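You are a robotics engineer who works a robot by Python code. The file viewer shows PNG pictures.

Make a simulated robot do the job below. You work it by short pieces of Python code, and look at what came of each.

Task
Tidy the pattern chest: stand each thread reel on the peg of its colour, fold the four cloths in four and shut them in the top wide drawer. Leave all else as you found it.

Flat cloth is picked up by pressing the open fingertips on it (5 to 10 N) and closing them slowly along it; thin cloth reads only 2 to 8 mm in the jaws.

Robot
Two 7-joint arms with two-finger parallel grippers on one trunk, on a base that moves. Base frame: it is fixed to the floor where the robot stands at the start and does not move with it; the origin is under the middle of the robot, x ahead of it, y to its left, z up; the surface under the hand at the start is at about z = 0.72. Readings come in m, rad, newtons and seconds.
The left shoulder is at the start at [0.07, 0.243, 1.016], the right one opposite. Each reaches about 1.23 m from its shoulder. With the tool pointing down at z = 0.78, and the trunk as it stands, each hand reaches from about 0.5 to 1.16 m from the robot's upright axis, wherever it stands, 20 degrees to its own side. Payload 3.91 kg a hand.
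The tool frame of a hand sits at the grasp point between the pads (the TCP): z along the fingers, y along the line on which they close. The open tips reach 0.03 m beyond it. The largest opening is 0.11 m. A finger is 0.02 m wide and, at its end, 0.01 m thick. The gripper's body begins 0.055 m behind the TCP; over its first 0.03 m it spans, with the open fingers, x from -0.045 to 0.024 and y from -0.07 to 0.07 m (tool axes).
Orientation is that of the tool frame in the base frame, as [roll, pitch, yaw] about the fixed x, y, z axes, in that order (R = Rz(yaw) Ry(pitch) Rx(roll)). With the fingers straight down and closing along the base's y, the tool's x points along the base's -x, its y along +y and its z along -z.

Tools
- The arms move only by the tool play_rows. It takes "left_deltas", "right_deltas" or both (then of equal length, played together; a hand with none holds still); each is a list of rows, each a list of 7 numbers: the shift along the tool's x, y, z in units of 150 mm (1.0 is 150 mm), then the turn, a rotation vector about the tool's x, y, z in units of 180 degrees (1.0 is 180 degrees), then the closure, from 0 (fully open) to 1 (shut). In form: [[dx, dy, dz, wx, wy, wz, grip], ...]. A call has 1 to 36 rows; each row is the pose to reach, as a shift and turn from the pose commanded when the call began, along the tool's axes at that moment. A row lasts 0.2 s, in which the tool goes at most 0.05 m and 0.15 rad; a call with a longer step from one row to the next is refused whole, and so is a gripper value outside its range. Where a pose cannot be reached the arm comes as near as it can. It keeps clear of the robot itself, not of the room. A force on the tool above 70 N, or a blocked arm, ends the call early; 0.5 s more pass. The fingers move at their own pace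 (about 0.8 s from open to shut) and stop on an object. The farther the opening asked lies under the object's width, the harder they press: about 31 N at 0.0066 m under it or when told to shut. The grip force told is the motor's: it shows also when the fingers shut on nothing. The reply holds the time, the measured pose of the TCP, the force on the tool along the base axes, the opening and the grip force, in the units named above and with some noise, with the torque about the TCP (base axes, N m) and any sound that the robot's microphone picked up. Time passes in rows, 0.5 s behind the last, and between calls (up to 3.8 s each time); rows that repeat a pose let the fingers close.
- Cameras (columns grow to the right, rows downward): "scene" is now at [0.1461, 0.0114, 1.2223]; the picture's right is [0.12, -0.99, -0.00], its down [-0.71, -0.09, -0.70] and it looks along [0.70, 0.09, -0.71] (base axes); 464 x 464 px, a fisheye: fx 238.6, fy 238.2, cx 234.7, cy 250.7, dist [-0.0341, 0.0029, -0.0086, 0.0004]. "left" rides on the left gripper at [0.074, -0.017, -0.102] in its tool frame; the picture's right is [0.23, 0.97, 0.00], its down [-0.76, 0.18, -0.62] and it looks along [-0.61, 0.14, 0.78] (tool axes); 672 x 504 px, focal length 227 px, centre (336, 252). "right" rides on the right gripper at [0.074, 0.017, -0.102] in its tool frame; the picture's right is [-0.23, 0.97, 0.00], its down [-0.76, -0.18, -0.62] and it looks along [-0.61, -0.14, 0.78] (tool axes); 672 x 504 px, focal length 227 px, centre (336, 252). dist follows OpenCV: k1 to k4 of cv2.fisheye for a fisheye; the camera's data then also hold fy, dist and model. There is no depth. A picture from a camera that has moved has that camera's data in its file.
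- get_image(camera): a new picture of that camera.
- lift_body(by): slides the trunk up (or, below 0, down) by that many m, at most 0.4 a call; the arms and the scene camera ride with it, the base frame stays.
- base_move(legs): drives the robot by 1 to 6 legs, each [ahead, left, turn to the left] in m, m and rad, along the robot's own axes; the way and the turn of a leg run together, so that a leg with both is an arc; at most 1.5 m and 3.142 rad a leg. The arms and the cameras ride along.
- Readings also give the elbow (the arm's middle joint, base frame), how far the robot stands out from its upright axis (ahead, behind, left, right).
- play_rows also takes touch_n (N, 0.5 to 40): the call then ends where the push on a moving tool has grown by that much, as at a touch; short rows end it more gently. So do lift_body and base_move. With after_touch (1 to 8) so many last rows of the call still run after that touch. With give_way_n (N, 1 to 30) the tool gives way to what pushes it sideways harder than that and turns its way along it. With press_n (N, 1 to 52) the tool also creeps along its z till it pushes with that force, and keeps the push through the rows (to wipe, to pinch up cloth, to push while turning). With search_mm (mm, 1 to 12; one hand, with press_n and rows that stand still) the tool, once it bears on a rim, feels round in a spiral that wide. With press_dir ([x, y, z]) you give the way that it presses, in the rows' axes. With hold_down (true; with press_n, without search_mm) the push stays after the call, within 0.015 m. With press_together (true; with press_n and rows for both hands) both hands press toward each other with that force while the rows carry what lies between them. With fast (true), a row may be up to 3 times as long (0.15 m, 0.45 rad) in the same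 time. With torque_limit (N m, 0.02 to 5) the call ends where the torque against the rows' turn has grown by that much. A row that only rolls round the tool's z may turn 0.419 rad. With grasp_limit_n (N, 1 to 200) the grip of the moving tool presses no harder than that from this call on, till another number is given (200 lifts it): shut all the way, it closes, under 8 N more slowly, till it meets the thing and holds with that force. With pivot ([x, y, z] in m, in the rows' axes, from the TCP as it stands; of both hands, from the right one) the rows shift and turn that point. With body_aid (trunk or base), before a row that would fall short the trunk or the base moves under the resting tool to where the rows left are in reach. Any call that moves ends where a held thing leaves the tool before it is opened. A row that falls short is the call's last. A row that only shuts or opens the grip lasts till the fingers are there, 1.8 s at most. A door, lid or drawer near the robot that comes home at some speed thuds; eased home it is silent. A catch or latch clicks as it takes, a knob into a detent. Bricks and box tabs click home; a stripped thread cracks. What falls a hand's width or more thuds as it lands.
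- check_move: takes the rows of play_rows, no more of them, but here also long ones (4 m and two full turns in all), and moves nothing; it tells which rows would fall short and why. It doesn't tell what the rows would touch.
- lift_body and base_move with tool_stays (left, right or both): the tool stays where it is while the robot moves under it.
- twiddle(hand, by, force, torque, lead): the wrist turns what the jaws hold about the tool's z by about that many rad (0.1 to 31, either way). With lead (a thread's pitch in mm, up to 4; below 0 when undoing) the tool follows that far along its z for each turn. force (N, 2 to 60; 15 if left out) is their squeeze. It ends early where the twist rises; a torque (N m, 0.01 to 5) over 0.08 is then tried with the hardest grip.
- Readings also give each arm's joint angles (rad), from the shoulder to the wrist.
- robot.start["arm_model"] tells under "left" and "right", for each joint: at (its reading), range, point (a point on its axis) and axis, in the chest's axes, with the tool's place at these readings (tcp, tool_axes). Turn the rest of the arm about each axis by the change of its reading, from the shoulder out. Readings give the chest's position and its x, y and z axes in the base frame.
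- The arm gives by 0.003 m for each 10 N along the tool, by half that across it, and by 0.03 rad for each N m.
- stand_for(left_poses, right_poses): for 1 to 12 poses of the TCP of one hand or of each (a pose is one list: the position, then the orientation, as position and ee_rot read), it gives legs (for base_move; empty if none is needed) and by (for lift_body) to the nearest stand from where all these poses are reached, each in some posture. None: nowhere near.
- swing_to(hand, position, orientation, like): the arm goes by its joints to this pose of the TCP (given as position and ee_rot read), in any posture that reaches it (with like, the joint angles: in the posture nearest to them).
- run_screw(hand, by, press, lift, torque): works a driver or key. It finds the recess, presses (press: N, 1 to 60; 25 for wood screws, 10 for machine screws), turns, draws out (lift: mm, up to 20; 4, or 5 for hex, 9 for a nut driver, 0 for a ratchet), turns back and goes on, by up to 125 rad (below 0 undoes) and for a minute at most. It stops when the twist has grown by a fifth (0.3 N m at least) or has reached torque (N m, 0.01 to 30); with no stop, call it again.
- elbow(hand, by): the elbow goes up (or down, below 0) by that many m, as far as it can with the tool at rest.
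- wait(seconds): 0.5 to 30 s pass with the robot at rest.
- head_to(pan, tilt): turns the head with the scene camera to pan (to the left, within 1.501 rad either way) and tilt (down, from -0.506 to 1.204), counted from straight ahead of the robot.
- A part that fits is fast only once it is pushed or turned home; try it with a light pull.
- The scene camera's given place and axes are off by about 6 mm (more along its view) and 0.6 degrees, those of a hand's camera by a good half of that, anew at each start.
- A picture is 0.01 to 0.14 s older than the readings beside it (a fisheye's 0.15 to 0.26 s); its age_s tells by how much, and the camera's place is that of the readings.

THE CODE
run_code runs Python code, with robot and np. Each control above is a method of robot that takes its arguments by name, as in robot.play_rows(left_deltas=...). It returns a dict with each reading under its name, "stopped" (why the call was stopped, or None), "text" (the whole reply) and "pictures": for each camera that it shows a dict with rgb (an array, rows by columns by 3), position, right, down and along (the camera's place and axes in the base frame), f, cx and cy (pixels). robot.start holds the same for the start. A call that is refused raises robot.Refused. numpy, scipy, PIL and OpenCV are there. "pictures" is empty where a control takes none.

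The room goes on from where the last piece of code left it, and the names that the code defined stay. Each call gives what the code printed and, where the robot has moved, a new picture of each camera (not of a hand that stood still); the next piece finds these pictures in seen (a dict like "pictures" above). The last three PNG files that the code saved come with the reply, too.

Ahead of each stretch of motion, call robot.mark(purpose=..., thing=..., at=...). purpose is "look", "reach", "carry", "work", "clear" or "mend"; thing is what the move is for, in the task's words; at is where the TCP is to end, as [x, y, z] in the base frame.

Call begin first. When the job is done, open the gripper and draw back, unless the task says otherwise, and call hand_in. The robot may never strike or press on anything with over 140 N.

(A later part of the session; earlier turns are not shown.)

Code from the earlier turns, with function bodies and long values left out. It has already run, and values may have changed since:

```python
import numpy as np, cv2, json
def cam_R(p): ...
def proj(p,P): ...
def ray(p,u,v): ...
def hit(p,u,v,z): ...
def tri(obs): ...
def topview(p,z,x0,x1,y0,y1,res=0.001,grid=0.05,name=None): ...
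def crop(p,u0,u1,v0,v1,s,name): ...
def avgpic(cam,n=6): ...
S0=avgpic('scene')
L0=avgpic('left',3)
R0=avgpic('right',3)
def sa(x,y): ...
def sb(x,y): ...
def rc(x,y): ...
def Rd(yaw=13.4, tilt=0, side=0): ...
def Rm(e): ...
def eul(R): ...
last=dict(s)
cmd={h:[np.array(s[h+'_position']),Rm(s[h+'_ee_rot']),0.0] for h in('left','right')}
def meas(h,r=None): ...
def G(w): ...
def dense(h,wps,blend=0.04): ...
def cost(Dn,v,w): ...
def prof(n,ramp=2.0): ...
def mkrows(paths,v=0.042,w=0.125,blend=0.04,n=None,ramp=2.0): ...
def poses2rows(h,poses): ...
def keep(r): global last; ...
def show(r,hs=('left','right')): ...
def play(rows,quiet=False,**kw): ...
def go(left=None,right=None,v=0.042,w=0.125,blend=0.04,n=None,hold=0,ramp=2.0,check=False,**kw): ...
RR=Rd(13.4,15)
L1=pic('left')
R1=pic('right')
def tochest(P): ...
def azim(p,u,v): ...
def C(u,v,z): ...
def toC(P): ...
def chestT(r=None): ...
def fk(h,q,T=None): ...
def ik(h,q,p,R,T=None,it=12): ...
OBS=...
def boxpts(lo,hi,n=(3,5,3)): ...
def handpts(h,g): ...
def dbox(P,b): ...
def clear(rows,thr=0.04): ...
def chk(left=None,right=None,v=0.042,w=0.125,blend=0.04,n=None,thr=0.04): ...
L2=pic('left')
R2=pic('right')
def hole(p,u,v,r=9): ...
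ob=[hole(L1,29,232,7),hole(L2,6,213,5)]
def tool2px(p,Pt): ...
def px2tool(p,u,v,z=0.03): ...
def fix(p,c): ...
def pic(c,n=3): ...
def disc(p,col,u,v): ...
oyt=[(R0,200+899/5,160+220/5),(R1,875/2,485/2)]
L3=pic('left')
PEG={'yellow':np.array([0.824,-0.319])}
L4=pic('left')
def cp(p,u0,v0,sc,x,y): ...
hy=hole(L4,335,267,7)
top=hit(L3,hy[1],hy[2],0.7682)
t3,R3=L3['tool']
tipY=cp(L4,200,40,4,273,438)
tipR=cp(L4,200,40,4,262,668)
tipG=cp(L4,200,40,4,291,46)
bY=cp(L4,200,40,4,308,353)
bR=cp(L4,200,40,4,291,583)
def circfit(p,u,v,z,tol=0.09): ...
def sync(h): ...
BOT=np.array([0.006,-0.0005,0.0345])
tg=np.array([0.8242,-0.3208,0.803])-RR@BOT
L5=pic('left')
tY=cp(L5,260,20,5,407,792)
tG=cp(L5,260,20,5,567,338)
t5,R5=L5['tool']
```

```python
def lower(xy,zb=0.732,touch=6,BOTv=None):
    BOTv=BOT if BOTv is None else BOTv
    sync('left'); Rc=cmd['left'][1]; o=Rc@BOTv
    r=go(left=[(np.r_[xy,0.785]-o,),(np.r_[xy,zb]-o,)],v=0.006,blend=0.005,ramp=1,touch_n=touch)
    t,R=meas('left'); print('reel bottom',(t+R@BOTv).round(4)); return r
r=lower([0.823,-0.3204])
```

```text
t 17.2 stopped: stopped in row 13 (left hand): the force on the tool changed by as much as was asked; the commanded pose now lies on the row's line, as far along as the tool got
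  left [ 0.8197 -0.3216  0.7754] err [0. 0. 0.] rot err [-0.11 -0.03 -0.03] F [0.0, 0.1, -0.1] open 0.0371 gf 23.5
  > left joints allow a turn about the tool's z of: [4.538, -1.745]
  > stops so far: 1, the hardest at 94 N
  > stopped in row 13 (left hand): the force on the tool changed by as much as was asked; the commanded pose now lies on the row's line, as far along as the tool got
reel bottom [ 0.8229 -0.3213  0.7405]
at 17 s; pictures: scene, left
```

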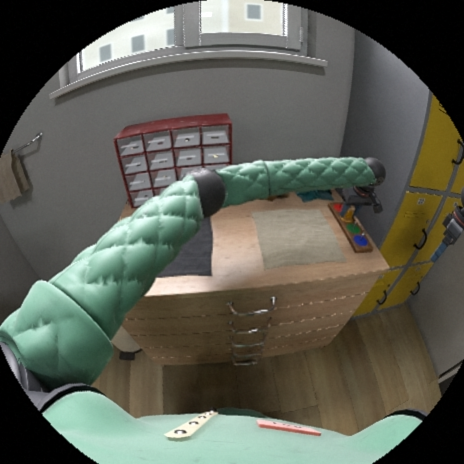

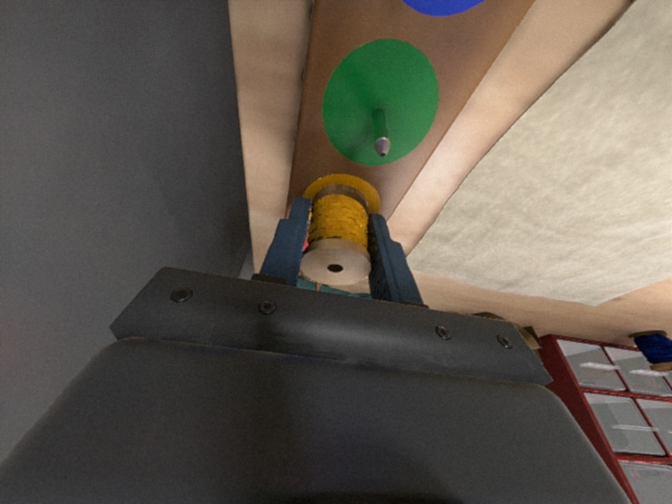

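```python
L6=pic('left')
crop(L6,280,460,20,300,4,'a.png')
for z in (0.733,0.736,0.739,0.742): print(z,circfit(L6,410,90,z),circfit(L5,395,55,z),circfit(L4,300,45,z))
print(tri([(L6,383.3,153.5),tG,tipG]), hole(L6,335,267,7)[1:])
```

```text
0.733 (array([ 0.7654, -0.3296]), np.float64(0.0268), np.float64(0.97)) (array([ 0.7648, -0.3305]), np.float64(0.0262), np.float64(1.0)) (array([ 0.7648, -0.3327]), np.float64(0.0256), np.float64(0.76))
0.736 (array([ 0.7645, -0.3304]), np.float64(0.0261), np.float64(0.97)) (array([ 0.7642, -0.331 ]), np.float64(0.0258), np.float64(1.0)) (array([ 0.7641, -0.3323]), np.float64(0.0252), np.float64(0.76))
0.739 (array([ 0.7636, -0.3313]), np.float64(0.0255), np.float64(0.97)) (array([ 0.7636, -0.3315]), np.float64(0.0253), np.float64(1.0)) (array([ 0.7633, -0.3319]), np.float64(0.0248), np.float64(0.76))
0.742 (array([ 0.7626, -0.3321]), np.float64(0.0248), np.float64(0.98)) (array([ 0.763, -0.332]), np.float64(0.0249), np.float64(1.0)) (array([ 0.7625, -0.3315]), np.float64(0.0245), np.float64(0.76))
(array([ 0.76347222, -0.33121902,  0.77343035]), [[-0.6, -0.2], [0.9, -0.5], [-0.4, 0.6]]) (np.float64(334.7165900037143), np.float64(267.57765490581284))
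at 17 s; pictures: a.png
```

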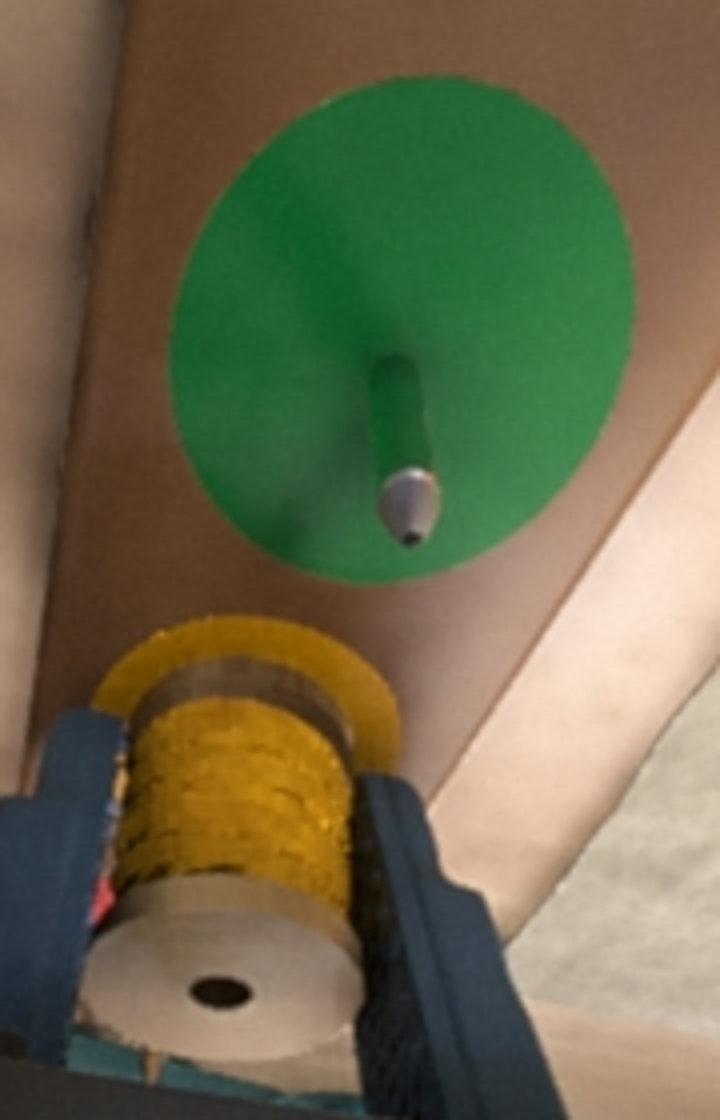

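```python
crop(L1,230,370,235,310,8,'a.png'); crop(L2,200,340,230,305,8,'b.png'); crop(L0,230,370,235,310,8,'c.png')
```

```text
at 17 s; pictures: a.png, b.png, c.png
```

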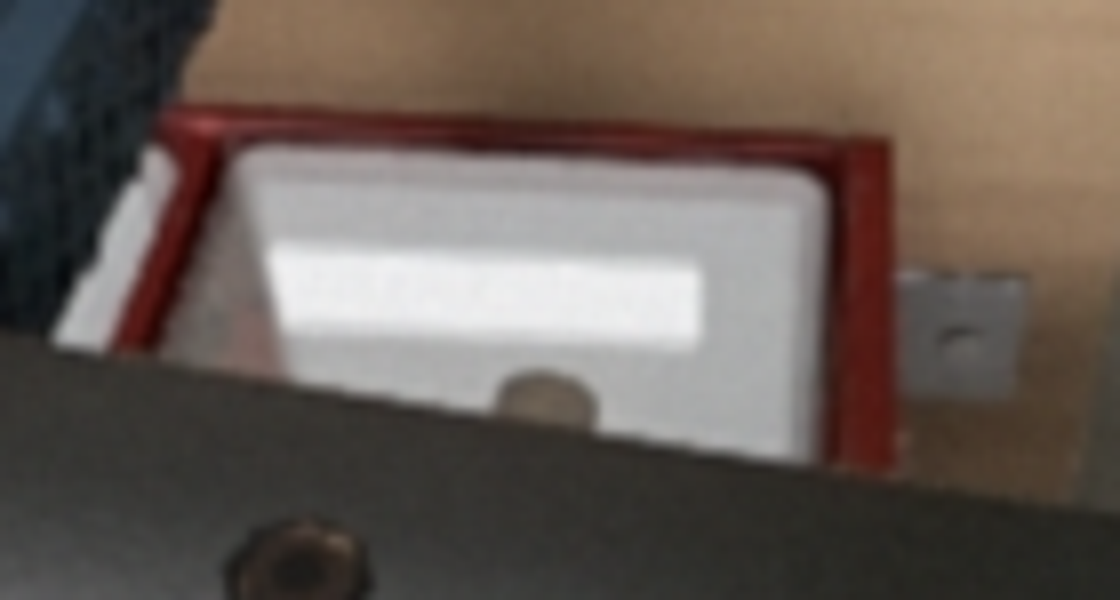

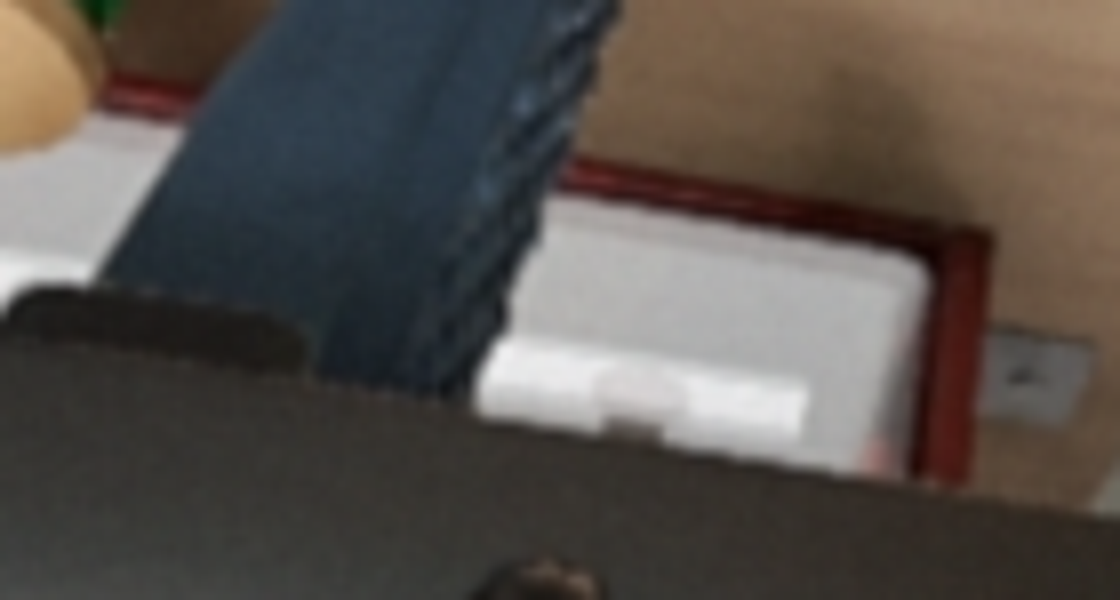

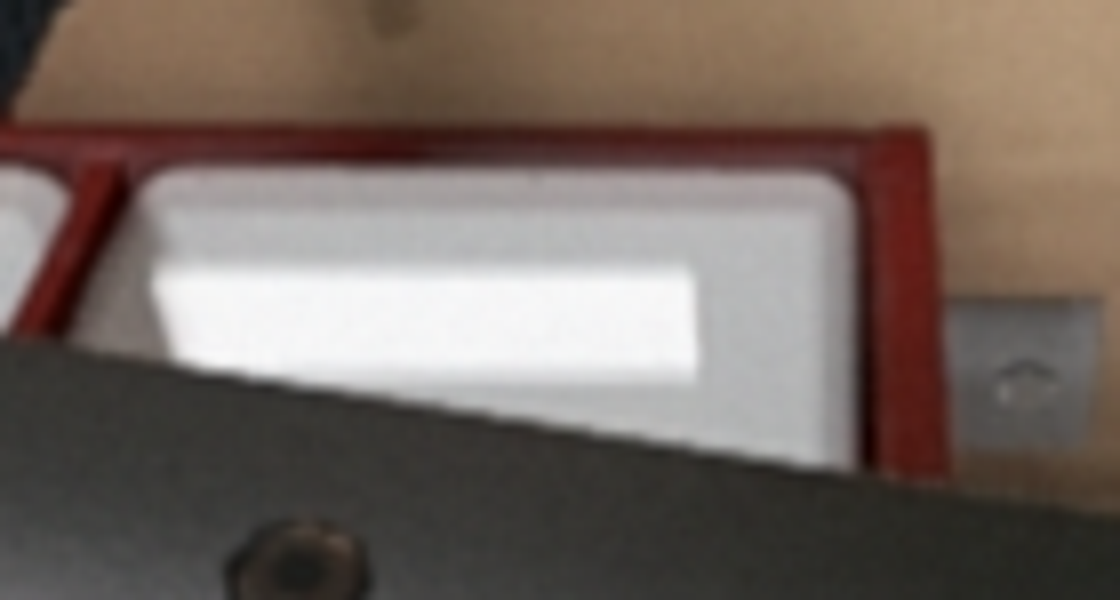

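```python
X,e=tri([cp(L1,230,235,8,702,262),cp(L2,200,230,8,808,385),cp(L0,230,235,8,695,268)]); print(toC(X),e)
OBS['cab']=([toC(X)[0],0.0,0.7],[0.6,0.42,1.06])
RB=Rd(13.4,22)
axb=np.array([0.8314,0.205,0.744])
def grasp_tcp(ax,R,low=0.7245):
    # pad centre line crosses the reel's axis at z=0.745; lowest tip corner at z=low
    zt=low+0.03*abs(R[2,2])+0.01*abs(R[2,0]); d=(zt-0.745)/R[2,2]
    return np.r_[ax[:2],0.745]+R[:,2]*d
tg=grasp_tcp(axb,RB); print(tg,toC(tg))
sync('left'); g0=cmd['left'][2]; cmd['left'][2]=G(0.065)
p=meas('left')[0]
wpb=[(p+[-0.004,0,0.075],),([0.80,0.0,0.86],),(tg-RB[:,2]*0.062,RB)]
chk(left=wpb+[(tg,)]); cmd['left'][2]=g0
```

```text
[0.3972338  0.37233026 0.76333423] [[-0.3, 0.3], [0.6, -0.2], [-0.4, -0.0]]
[0.8270525  0.20396428 0.75606158] [0.35624438 0.11863513 0.75606158]
18 rows: every row is in reach
   left end q [ 1.3   0.78 -1.38  1.83  1.03 -1.5   1.26] elbow [0.465 0.593 0.916]
  close: {('left', 'body', 'cab'): (0.02, 17), ('left', 'fing', 'cab'): (0.02, 17), ('left', 'fing', 'chest'): (0.003, 17), ('left', 'fing', 'pegs'): (-0.028, 0)}
at 17 s; pictures: scene
```

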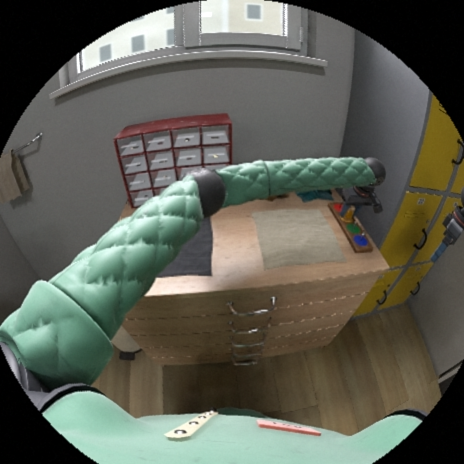

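```python
def release_and_go(wps,wopen=0.065,up=0.075,**kw):
    # open in place, then rise and travel in one flowing call
    sync('left'); p=cmd['left'][0].copy(); g0=cmd['left'][2]; cmd['left'][2]=G(wopen)
    rows=mkrows({'left':[(p+[-0.003,0,up],)]+wps},blend=0.025,**kw)
    rows['left']=np.vstack([np.r_[np.zeros(6),G(wopen)],rows['left']])
    return play(rows)
robot.mark(purpose="clear",thing="yellow thread reel",at=(meas('left')[0]+[0,0,0.075]).round(3).tolist())
play({'left':np.array([np.r_[np.zeros(6),G(0.065)]])})
robot.mark(purpose="reach",thing="blue thread reel",at=tg.round(4).tolist())
r=go(left=wpb,blend=0.025)
L7=pic('left'); crop(L7,240,430,130,300,6,'a.png')
```

```text
t 18.1 stopped: None
  left [ 0.8196 -0.3223  0.7755] err [-0.1 -0.7  0.1] rot err [-0.41  0.02  0.01] F [0.3, 0.1, 0.3] open 0.0653 gf 0.0
  > left joints allow a turn about the tool's z of: [4.538, -1.745]
  > stops so far: 1, the hardest at 94 N
t 21.8 stopped: None
  left [0.806  0.1983 0.8115] err [ 1.5 -0.3 -2. ] rot err [-0.11  0.09 -0.34] F [0.4, 0.1, 0.2] open 0.0653 gf 0.1
  > left joints allow a turn about the tool's z of: [4.363, -2.094]
  > stops so far: 1, the hardest at 94 N
at 22 s; pictures: scene, left, a.png
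```

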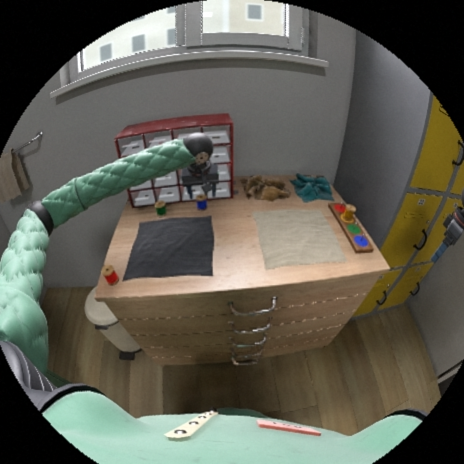

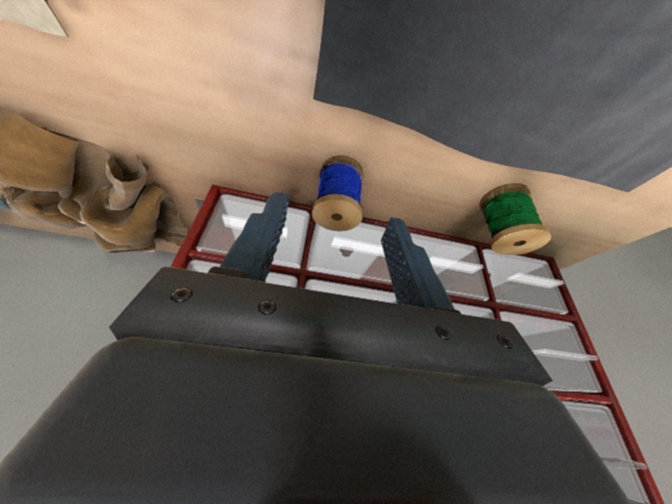

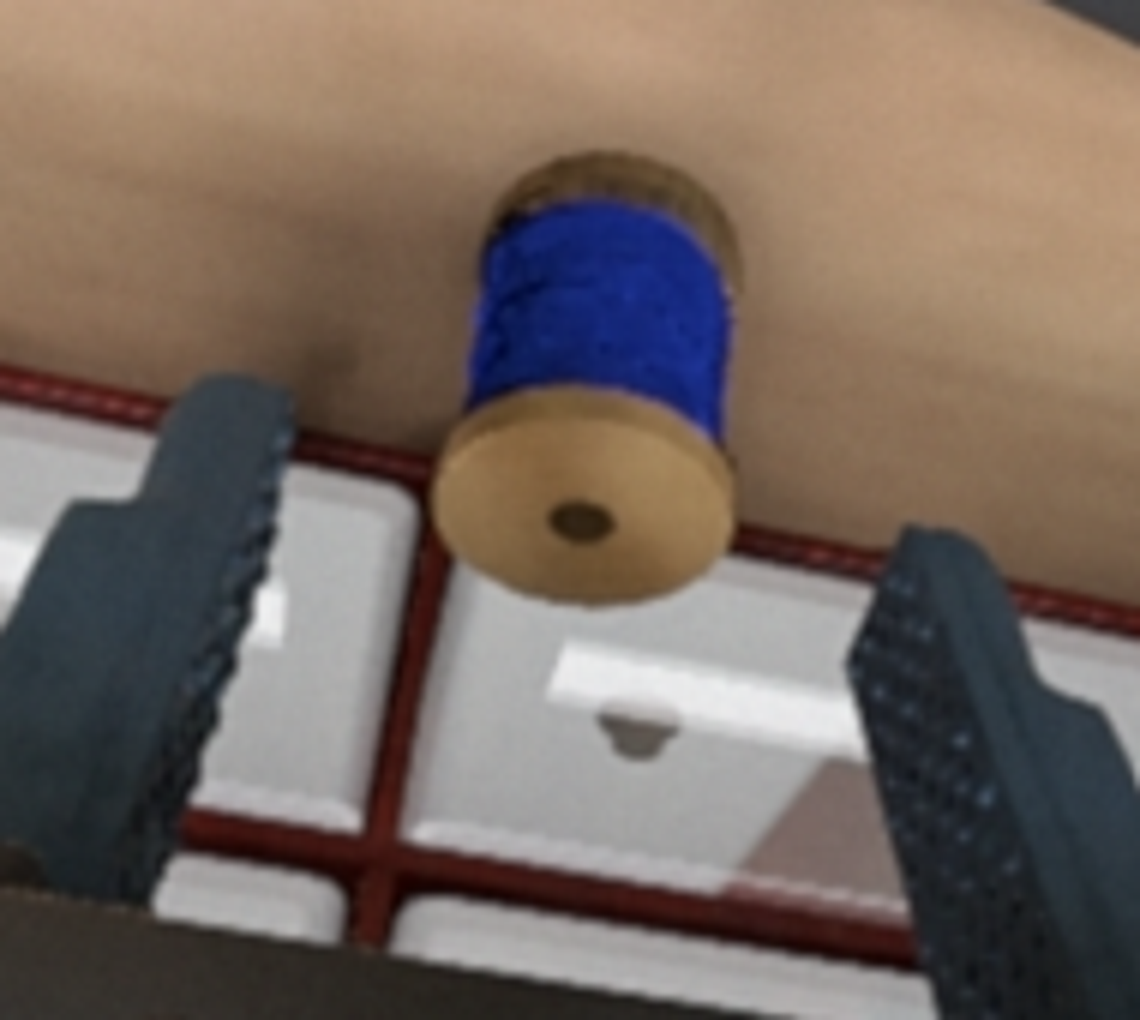

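```python
H=0.7682
def grasp_reel(axis,R,name):
    sync('left'); tg=grasp_tcp(axis,R)
    robot.mark(purpose="reach",thing=name+" thread reel",at=tg.round(4).tolist())
    rows=mkrows({'left':[(tg,R,G(0.058))]},v=0.02)
    q=rows['left']; cl=q[-1].copy(); cl[6]=G(0.025); rows['left']=np.vstack([q,q[-1],cl])
    r=play(rows); p=pic('left'); t,Rt=p['tool']
    uv=proj(p,np.r_[axis[:2],H]); h=hole(p,*uv,6); top=hit(*h,H)
    bot=Rt.T@(top-[0,0,0.0475]-t); print('hole px',np.round(h[1:],1),'pred',uv.round(1),'top',top.round(4),'bottom in tool',bot.round(4))
    return bot,p,h
hb=hole(L7,337,216.5,7); a=hit(*hb,H); print(a,tri(ob+[hb]))
BOT,L8,h8=grasp_reel(a,RB,'blue')
assert 0.034<last['left_opening']<0.04
PEG.update(blue=np.array([0.7045,-0.342]),green=np.array([0.7636,-0.3313]),red=np.array([0.8822,-0.3097]))
def carry_to(col,R,via):
    sync('left'); p=cmd['left'][0]
    tg=np.r_[PEG[col],0.812]-R@BOT
    robot.mark(purpose="carry",thing=col+" thread reel to the "+col+" peg",at=(tg-[0,0,0.072]).round(4).tolist())
    wp=via(p)+[(tg+[-0.004,0.07,0.012],),(tg,R)]
    clear(mkrows({'left':wp}),0.03)
    return go(left=wp,blend=0.04)
r=carry_to('blue',RB,lambda p:[(p+[-0.025,-0.006,0.085],)])
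L9=pic('left'); crop(L9,260,420,20,290,5,'a.png')
print(proj(L9,np.r_[PEG['blue'],0.773]),hole(L9,*h8[1:],6)[1:])
```

```text
[0.83368366 0.20594889 0.7682    ] (array([0.83148378, 0.2051893 , 0.76887005]), [[-0.2, 0.4], [0.0, 0.6], [0.2, -1.2]])
t 24.6 stopped: None
  left [0.8295 0.2048 0.7558] err [ 0.2 -0.1 -0.3] rot err [0.02 0.   0.34] F [0.2, 0.2, -0.1] open 0.0368 gf 24.1
  > left joints allow a turn about the tool's z of: [4.363, -2.269]
  > stops so far: 1, the hardest at 94 N
hole px [334.4 268.9] pred [335.  268.9] top [0.8339 0.2057 0.7682] bottom in tool [ 0.009  -0.0002  0.0342]
   left end q [ 1.45 -0.13 -1.42  1.47  1.05 -1.8   1.74] elbow [0.596 0.135 0.954]
  close: {('left', 'body', 'cab'): (0.02, 0), ('left', 'fing', 'cab'): (0.021, 0), ('left', 'fing', 'chest'): (0.012, 0), ('left', 'fing', 'pegs'): (0.026, 17)}
t 29.3 stopped: None
  left [ 0.6982 -0.3415  0.8487] err [-1.9  1.3  1.6] rot err [-0.19 -0.05 -0.09] F [0.4, 0.2, -0.3] open 0.0368 gf 24.6
  > left joints allow a turn about the tool's z of: [4.712, -1.396]
  > stops so far: 1, the hardest at 94 N
[342.3992815  163.62268954] (np.float64(333.81073922465686), np.float64(268.9393811702384))
at 29 s; pictures: scene, left, a.png
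```

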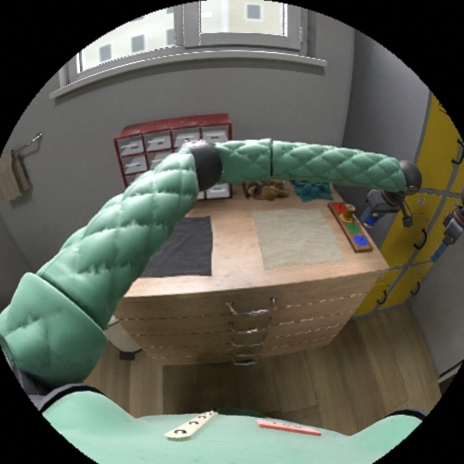

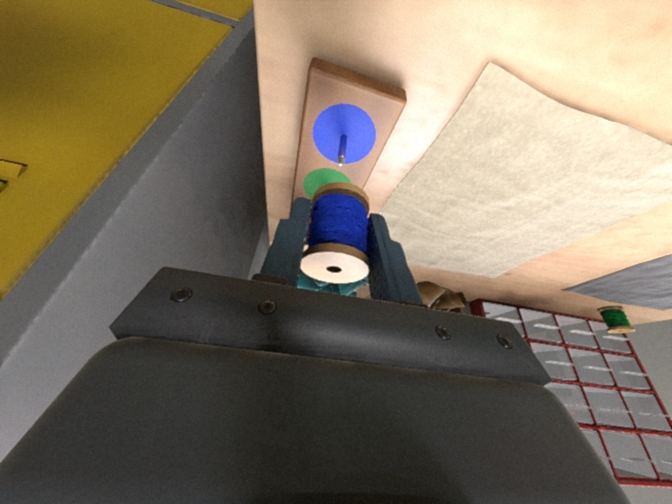

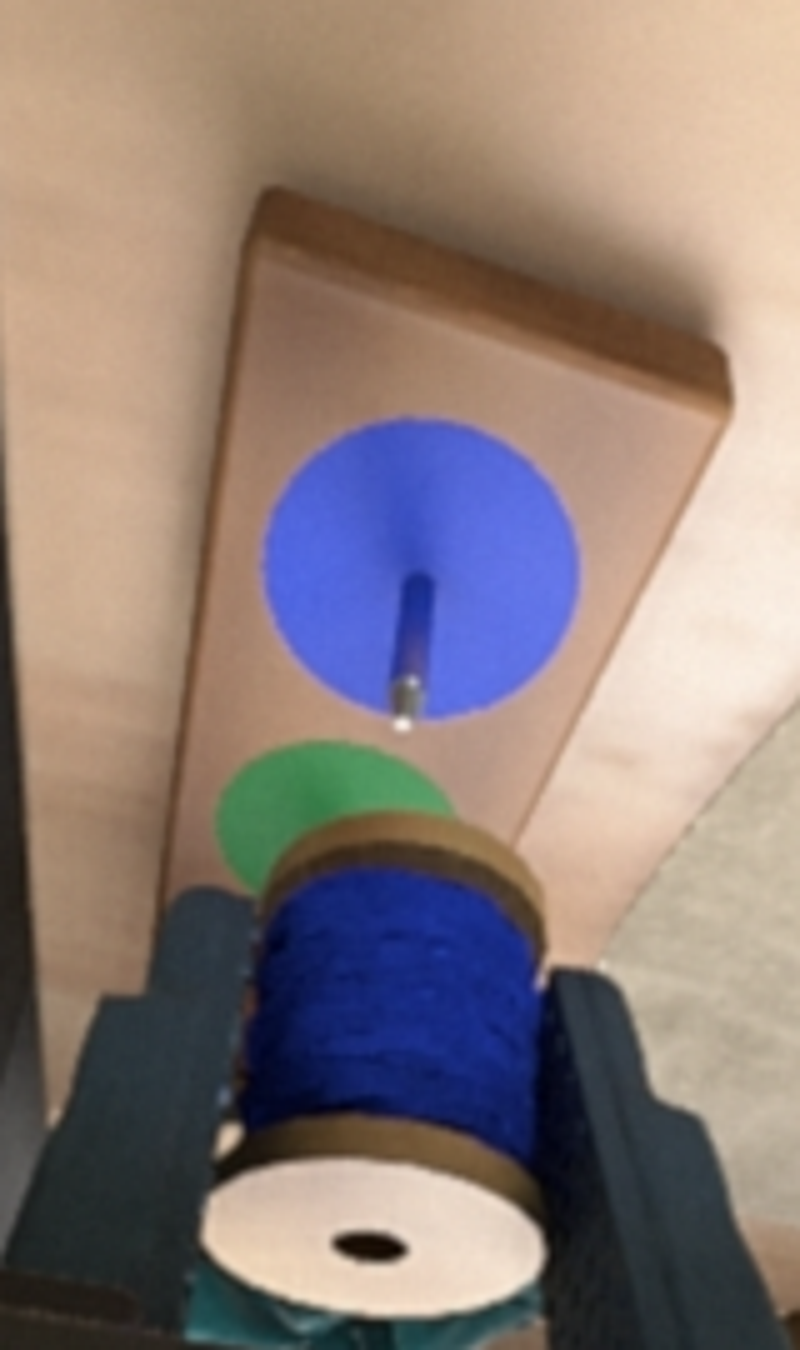

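```python
tb=hit(*cp(L9,260,20,5,402,723),0.773); c=circfit(L9,360,133,0.740); print(tb,c)
xy=(tb[:2]+c[0])/2
r=lower(xy,0.737)
```

```text
[ 0.70583162 -0.34333701  0.773     ] (array([ 0.7051, -0.3436]), np.float64(0.0251), np.float64(0.9))
t 33.2 stopped: stopped in row 14 (left hand): the force on the tool changed by as much as was asked; the commanded pose now lies on the row's line, as far along as the tool got
  left [ 0.7009 -0.344   0.7757] err [0. 0. 0.] rot err [-0.    0.   -0.06] F [0.5, 0.0, -0.1] open 0.0368 gf 24.1
  > left joints allow a turn about the tool's z of: [4.887, -1.571]
  > stops so far: 1, the hardest at 94 N
  > stopped in row 14 (left hand): the force on the tool changed by as much as was asked; the commanded pose now lies on the row's line, as far along as the tool got
reel bottom [ 0.7054 -0.3433  0.7406]
at 33 s; pictures: scene, left
```

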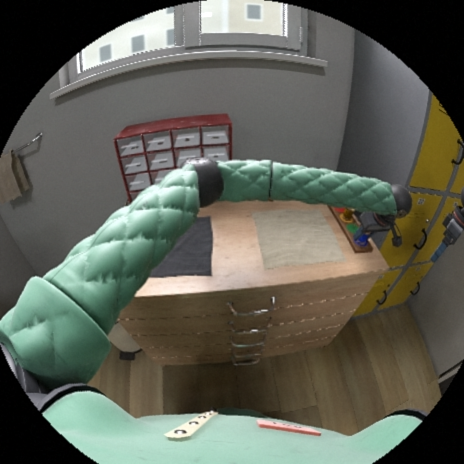

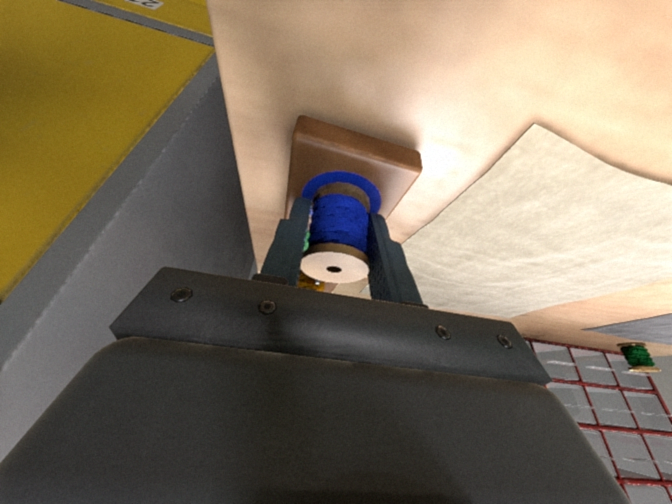

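```python
def letgo(name):
    robot.mark(purpose="clear",thing=name+" thread reel",at=(meas('left')[0]+[0,0,0.075]).round(3).tolist())
    sync('left'); play({'left':np.array([np.r_[np.zeros(6),G(0.065)]])},quiet=True)
letgo('blue')
axg=np.array([0.7848,0.3456,0.744]); tg=grasp_tcp(axg,RR); p=meas('left')[0]
wp=[(p+[-0.003,0,0.075],),([0.74,0.15,0.86],),(tg-RR[:,2]*0.062,RR)]
clear(mkrows({'left':wp+[(tg,)]}),0.03)
robot.mark(purpose="reach",thing="green thread reel",at=tg.round(4).tolist())
r=go(left=wp,blend=0.025)
L10=pic('left'); hg=hole(L10,*proj(L10,np.r_[axg[:2],H]),7); a=hit(*hg,H); print(a)
assert np.linalg.norm(a[:2]-axg[:2])<0.005
BOT,L11,h11=grasp_reel(a,RR,'green')
assert 0.034<last['left_opening']<0.04
r=carry_to('green',RR,lambda p:[(p+[-0.022,-0.006,0.09],)])
L12=pic('left'); crop(L12,260,420,20,290,5,'a.png')
print(proj(L12,np.r_[PEG['green'],0.773]),hole(L12,*h11[1:],6)[1:])
```

```text
left end q [ 1.4   1.03 -1.49  1.87  1.23 -1.4   1.1 ] elbow [0.374 0.681 0.967]
  close: {('left', 'body', 'cab'): (0.023, 21), ('left', 'fing', 'chest'): (0.003, 21), ('left', 'fing', 'pegs'): (-0.023, 0)}
t 39.1 stopped: None
  left [0.767  0.3405 0.8162] err [ 0.7 -0.7  0.2] rot err [ 0.11 -0.1  -0.05] F [0.2, 0.2, 0.4] open 0.0648 gf 0.1
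  > left joints allow a turn about the tool's z of: [4.189, -1.92]
  > stops so far: 1, the hardest at 94 N
[0.78478349 0.34599919 0.7682    ]
t 42.0 stopped: None
  left [0.7816 0.3457 0.7562] err [-0.3  0.4  0.1] rot err [-0.24  0.17 -0.07] F [0.5, 0.2, 0.9] open 0.0347 gf 23.2
  > left joints allow a turn about the tool's z of: [4.189, -1.92]
  > stops so far: 1, the hardest at 94 N
hole px [334.9 266.9] pred [334.8 266.3] top [0.7852 0.3463 0.7682] bottom in tool [ 0.0055 -0.0002  0.0353]
   left end q [ 1.53 -0.12 -1.49  1.31  1.26 -1.66  1.63] elbow [0.6   0.144 1.   ]
  close: {('left', 'body', 'cab'): (0.025, 0), ('left', 'fing', 'chest'): (0.013, 0), ('left', 'fing', 'pegs'): (0.026, 19)}
t 47.0 stopped: None
  left [ 0.7608 -0.3322  0.8453] err [ 0.9 -0.2 -2.2] rot err [ 0.11 -0.1   0.01] F [0.2, 0.5, 0.4] open 0.0346 gf 23.4
  > left joints allow a turn about the tool's z of: [4.538, -1.396]
  > stops so far: 1, the hardest at 94 N
[342.84048736 174.32619492] (np.float64(334.9106735846247), np.float64(266.922287507588))
at 47 s; pictures: scene, left, a.png
```

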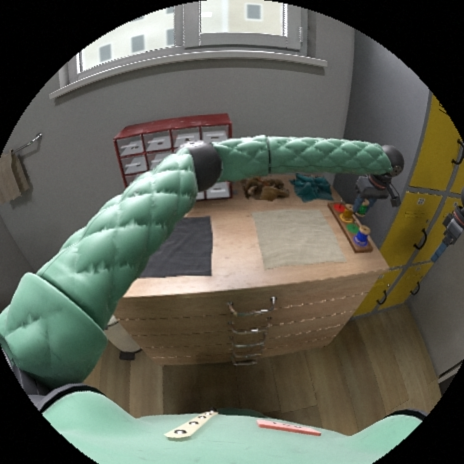

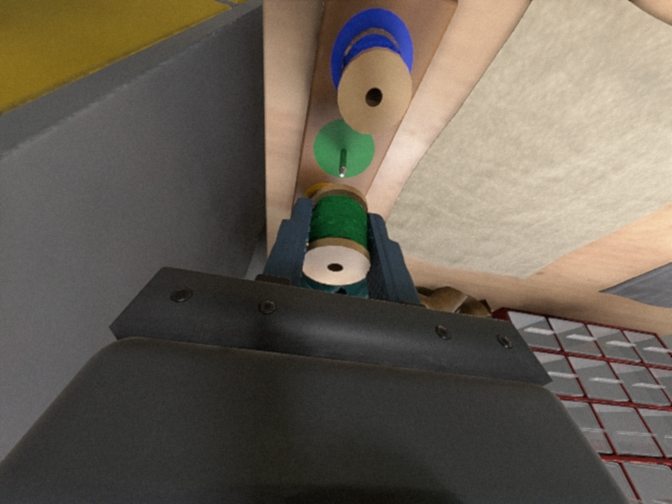

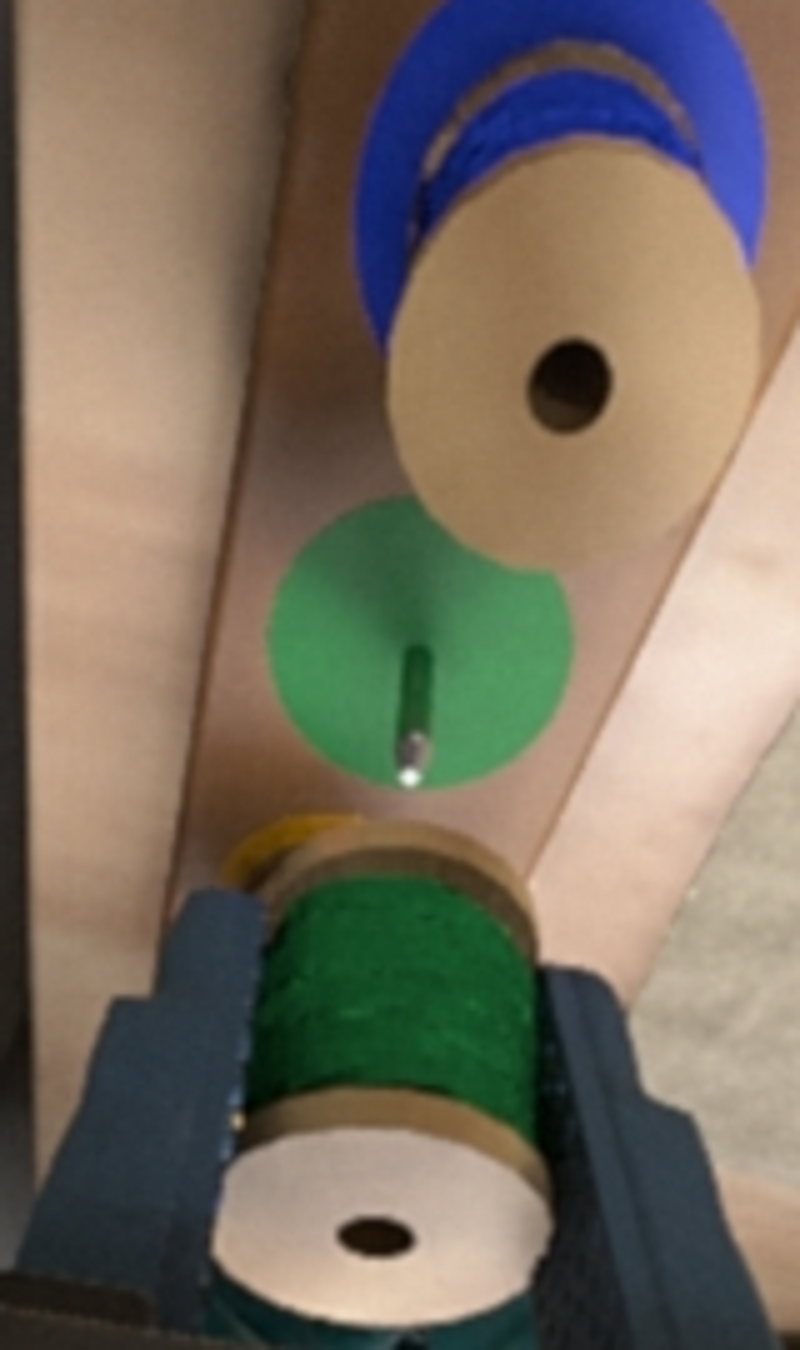

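```python
tb=hit(*cp(L12,260,20,5,409,776),0.773); print(tb)
r=lower((tb[:2]+PEG['green'])/2,0.737)
RV=Rd(13.4,0)
axr=np.array([0.470,0.393,0.744]); tg=grasp_tcp(axr,RV); p=meas('left')[0]
wp=[(p+[-0.003,0,0.075],),([0.6,0.15,0.865],),(tg+[0,0,0.062],RV)]
chk(left=wp+[(tg,)],thr=0.03)
chk(left=[(p+[0,0,0.075],),([0.882,-0.31,0.85],RV),([0.882,-0.31,0.775],RV)],thr=0.03)
```

```text
[ 0.76450897 -0.33209185  0.773     ]
t 50.9 stopped: stopped in row 14 (left hand): the force on the tool changed by as much as was asked; the commanded pose now lies on the row's line, as far along as the tool got
  left [ 0.7599 -0.3327  0.776 ] err [0. 0. 0.] rot err [0. 0. 0.] F [0.2, 0.2, 0.4] open 0.0346 gf 23.4
  > left joints allow a turn about the tool's z of: [4.712, -1.396]
  > stops so far: 1, the hardest at 94 N
  > stopped in row 14 (left hand): the force on the tool changed by as much as was asked; the commanded pose now lies on the row's line, as far along as the tool got
reel bottom [ 0.7637 -0.3319  0.7405]
24 rows: every row is in reach
   left end q [ 1.32  1.49 -1.49  2.42  1.43 -1.47  1.17] elbow [0.148 0.772 1.   ]
  close: {('left', 'fing', 'chest'): (0.003, 23), ('left', 'fing', 'pegs'): (-0.035, 0)}
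8 rows: every row is in reach
   left end q [ 1.46 -0.2  -1.45  0.84  1.4  -1.6   1.25] elbow [0.59  0.096 0.959]
  close: {('left', 'fing', 'chest'): (0.023, 7), ('left', 'fing', 'pegs'): (-0.043, 7)}
at 51 s; pictures: scene, left
```

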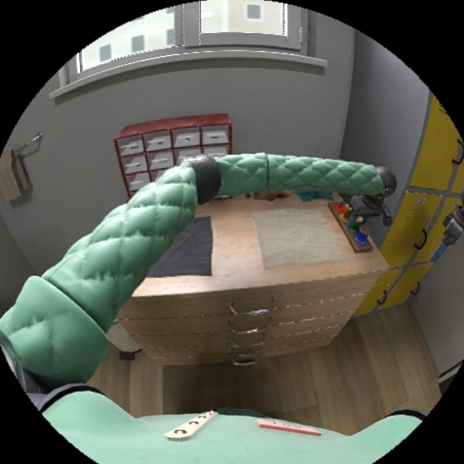

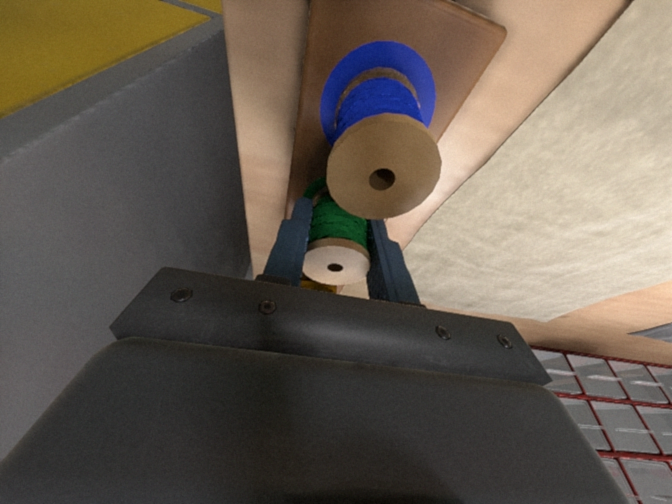

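```python
letgo('green')
p=meas('left')[0]
wp=[(p+[-0.003,0,0.075],),([0.6,0.15,0.865],),(tg+[0,0,0.062],RV,G(0.07))]
robot.mark(purpose="reach",thing="red thread reel",at=tg.round(4).tolist())
r=go(left=wp,blend=0.025)
L13=pic('left'); print(proj(L13,np.r_[axr[:2],H]))
```

```text
t 57.0 stopped: None
  left [0.47   0.3926 0.8166] err [ 0.  -0.4  0.1] rot err [ 0.13 -0.15 -0.02] F [0.1, 0.1, 0.5] open 0.0706 gf 0.1
  > left joints allow a turn about the tool's z of: [4.189, -1.745]
  > stops so far: 1, the hardest at 94 N
[337.96158168 206.34675489]
at 57 s; pictures: scene, left
```

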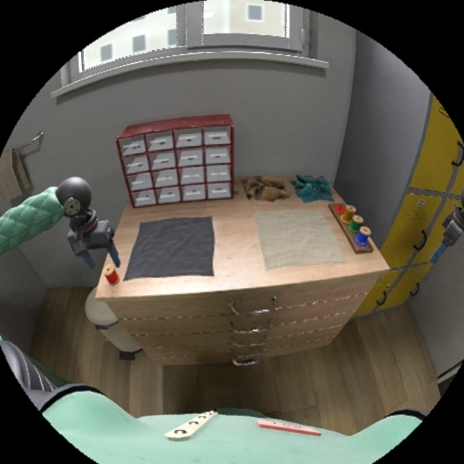

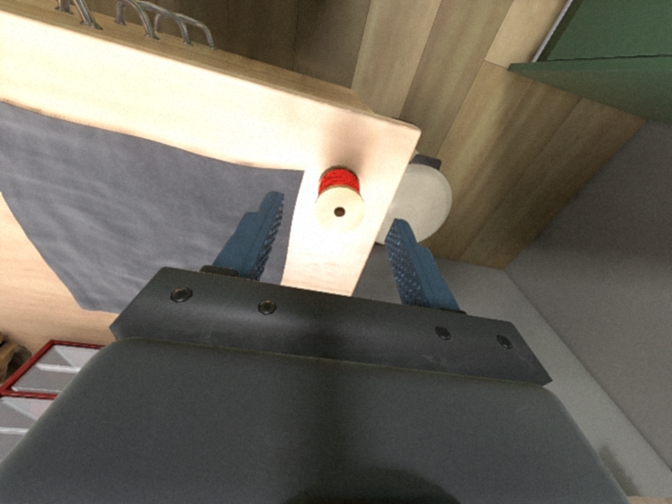

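```python
for uv in [(508,68),(648,120),(505,270),(580,0),(535,62)]: print(uv,hit(L13,*uv,0).round(2),toC(hit(L13,*uv,0)).round(2))
print('chest corner',toC(hit(L13,421,128,0.7205)),toC(hit(L13,0,12,0.7205)),toC(hit(L13,352,295,0.7205)))
hr=hole(L13,340,211,7); a=hit(*hr,H); print(a)
BOT,L14,h14=grasp_reel(a,RV,'red')
assert 0.033<last['left_opening']<0.04
r=carry_to('red',RV,lambda p:[(p+[0.005,-0.005,0.09],)])
L15=pic('left'); crop(L15,260,420,20,290,5,'a.png')
print(proj(L15,np.r_[PEG['red'],0.773]),hole(L15,*h14[1:],6)[1:])
```

```text
(508, 68) [0.16 0.84 0.  ] [-0.15  0.89  0.  ]
(648, 120) [0.03 1.41 0.  ] [-0.14  1.47  0.  ]
(505, 270) [0.76 1.58 0.  ] [0.61 1.47 0.  ]
(580, 0) [-0.03  0.89  0.  ] [-0.32  0.99  0.  ]
(535, 62) [0.11 0.9  0.  ] [-0.18  0.96  0.  ]
chest corner [-0.00345914  0.43874172  0.7205    ] [-0.00343438  0.16194214  0.7205    ] [0.19794622 0.43928389 0.7205    ]
[0.4733411  0.39564423 0.7682    ]
t 59.6 stopped: None
  left [0.4731 0.3952 0.7549] err [-0.2 -0.4  0.4] rot err [-0.27  0.23 -0.02] F [0.0, 0.0, 0.3] open 0.0357 gf 23.9
  > left joints allow a turn about the tool's z of: [4.189, -1.745]
  > the left forearm leant on something, up to 6 N
  > stops so far: 1, the hardest at 94 N
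hole px [338.1 263.1] pred [338.9 262. ] top [0.4742 0.3956 0.7682] bottom in tool [-0.0014  0.0003  0.0342]
   left end q [ 1.53 -0.21 -1.44  0.81  1.46 -1.65  1.25] elbow [0.587 0.093 1.003]
  close: {('left', 'fing', 'chest'): (0.013, 0), ('left', 'fing', 'pegs'): (0.026, 23)}
t 65.6 stopped: None
  left [ 0.8821 -0.3096  0.8448] err [ 1.2  0.7 -1.4] rot err [ 0.23 -0.06  0.1 ] F [0.2, -0.1, 0.1] open 0.0357 gf 24.0
  > left joints allow a turn about the tool's z of: [4.189, -1.745]
  > stops so far: 1, the hardest at 94 N
[336.96229664 192.90440636] (np.float64(340.186425251872), np.float64(261.5213866126139))
at 66 s; pictures: scene, left, a.png
```

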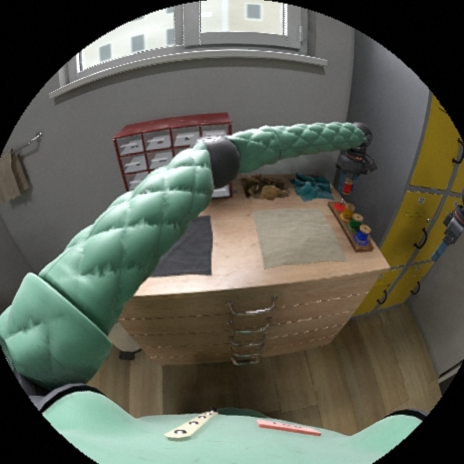

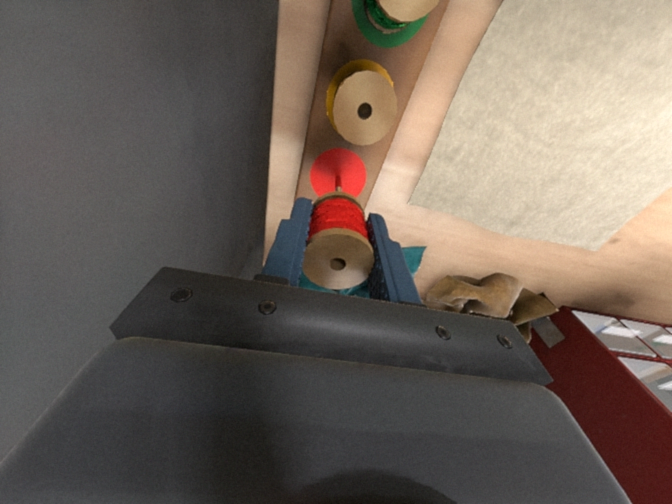

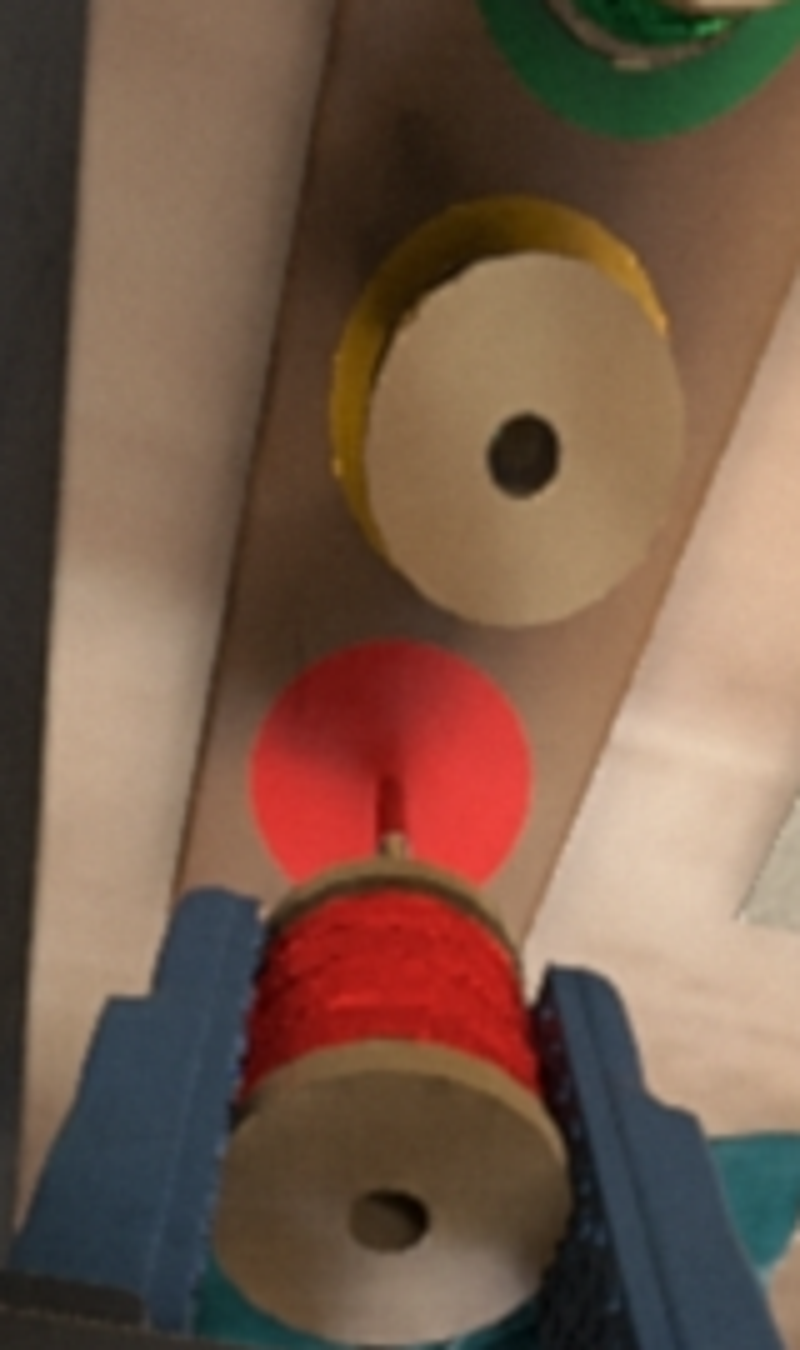

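```python
OBS['green']=([-1.2,0.87,0],[-0.13,1.5,2.0])
OBS['chest']=([-0.004,-0.465,0],[0.6,0.44,0.721])
c=circfit(L15,325,170,0.740); print(c, hit(*cp(L15,260,20,5,392,783),0.74), 'yellow hole',hit(*hole(L15,364,110,12),0.788))
print(circfit(L4,285,183,0.74),hit(*tipR,0.773))
t,R=L15['tool']; print('bore',t+R@BOT)
```

```text
(array([ 0.8812, -0.3093]), np.float64(0.0249), np.float64(0.61)) [ 0.88024361 -0.30933962  0.74      ] yellow hole [ 0.82230518 -0.32169156  0.788     ]
(array([ 0.8814, -0.3099]), np.float64(0.025), np.float64(0.91)) [ 0.88239514 -0.30966138  0.773     ]
bore [ 0.88340311 -0.30888029  0.81061117]
at 66 s; pictures: none, as the robot has not moved
```

```python
r=lower([0.8815,-0.3096],0.737)
crop(R2,460,672,100,260,6,'a.png'); crop(S0,215,295,285,375,12,'b.png'); crop(L13,0,230,0,90,5,'c.png')
```

```text
t 69.4 stopped: stopped in row 14 (left hand): the force on the tool changed by as much as was asked; the commanded pose now lies on the row's line, as far along as the tool got
  left [ 0.8798 -0.3108  0.7745] err [0. 0. 0.] rot err [0.08 0.14 0.  ] F [0.3, 0.0, 0.1] open 0.0347 gf 21.5
  > left joints allow a turn about the tool's z of: [4.189, -1.745]
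  > stops so far: 1, the hardest at 94 N
  > stopped in row 14 (left hand): the force on the tool changed by as much as was asked; the commanded pose now lies on the row's line, as far along as the tool got
reel bottom [ 0.881  -0.31    0.7403]
at 69 s; pictures: scene, left, a.png, b.png, c.png
```

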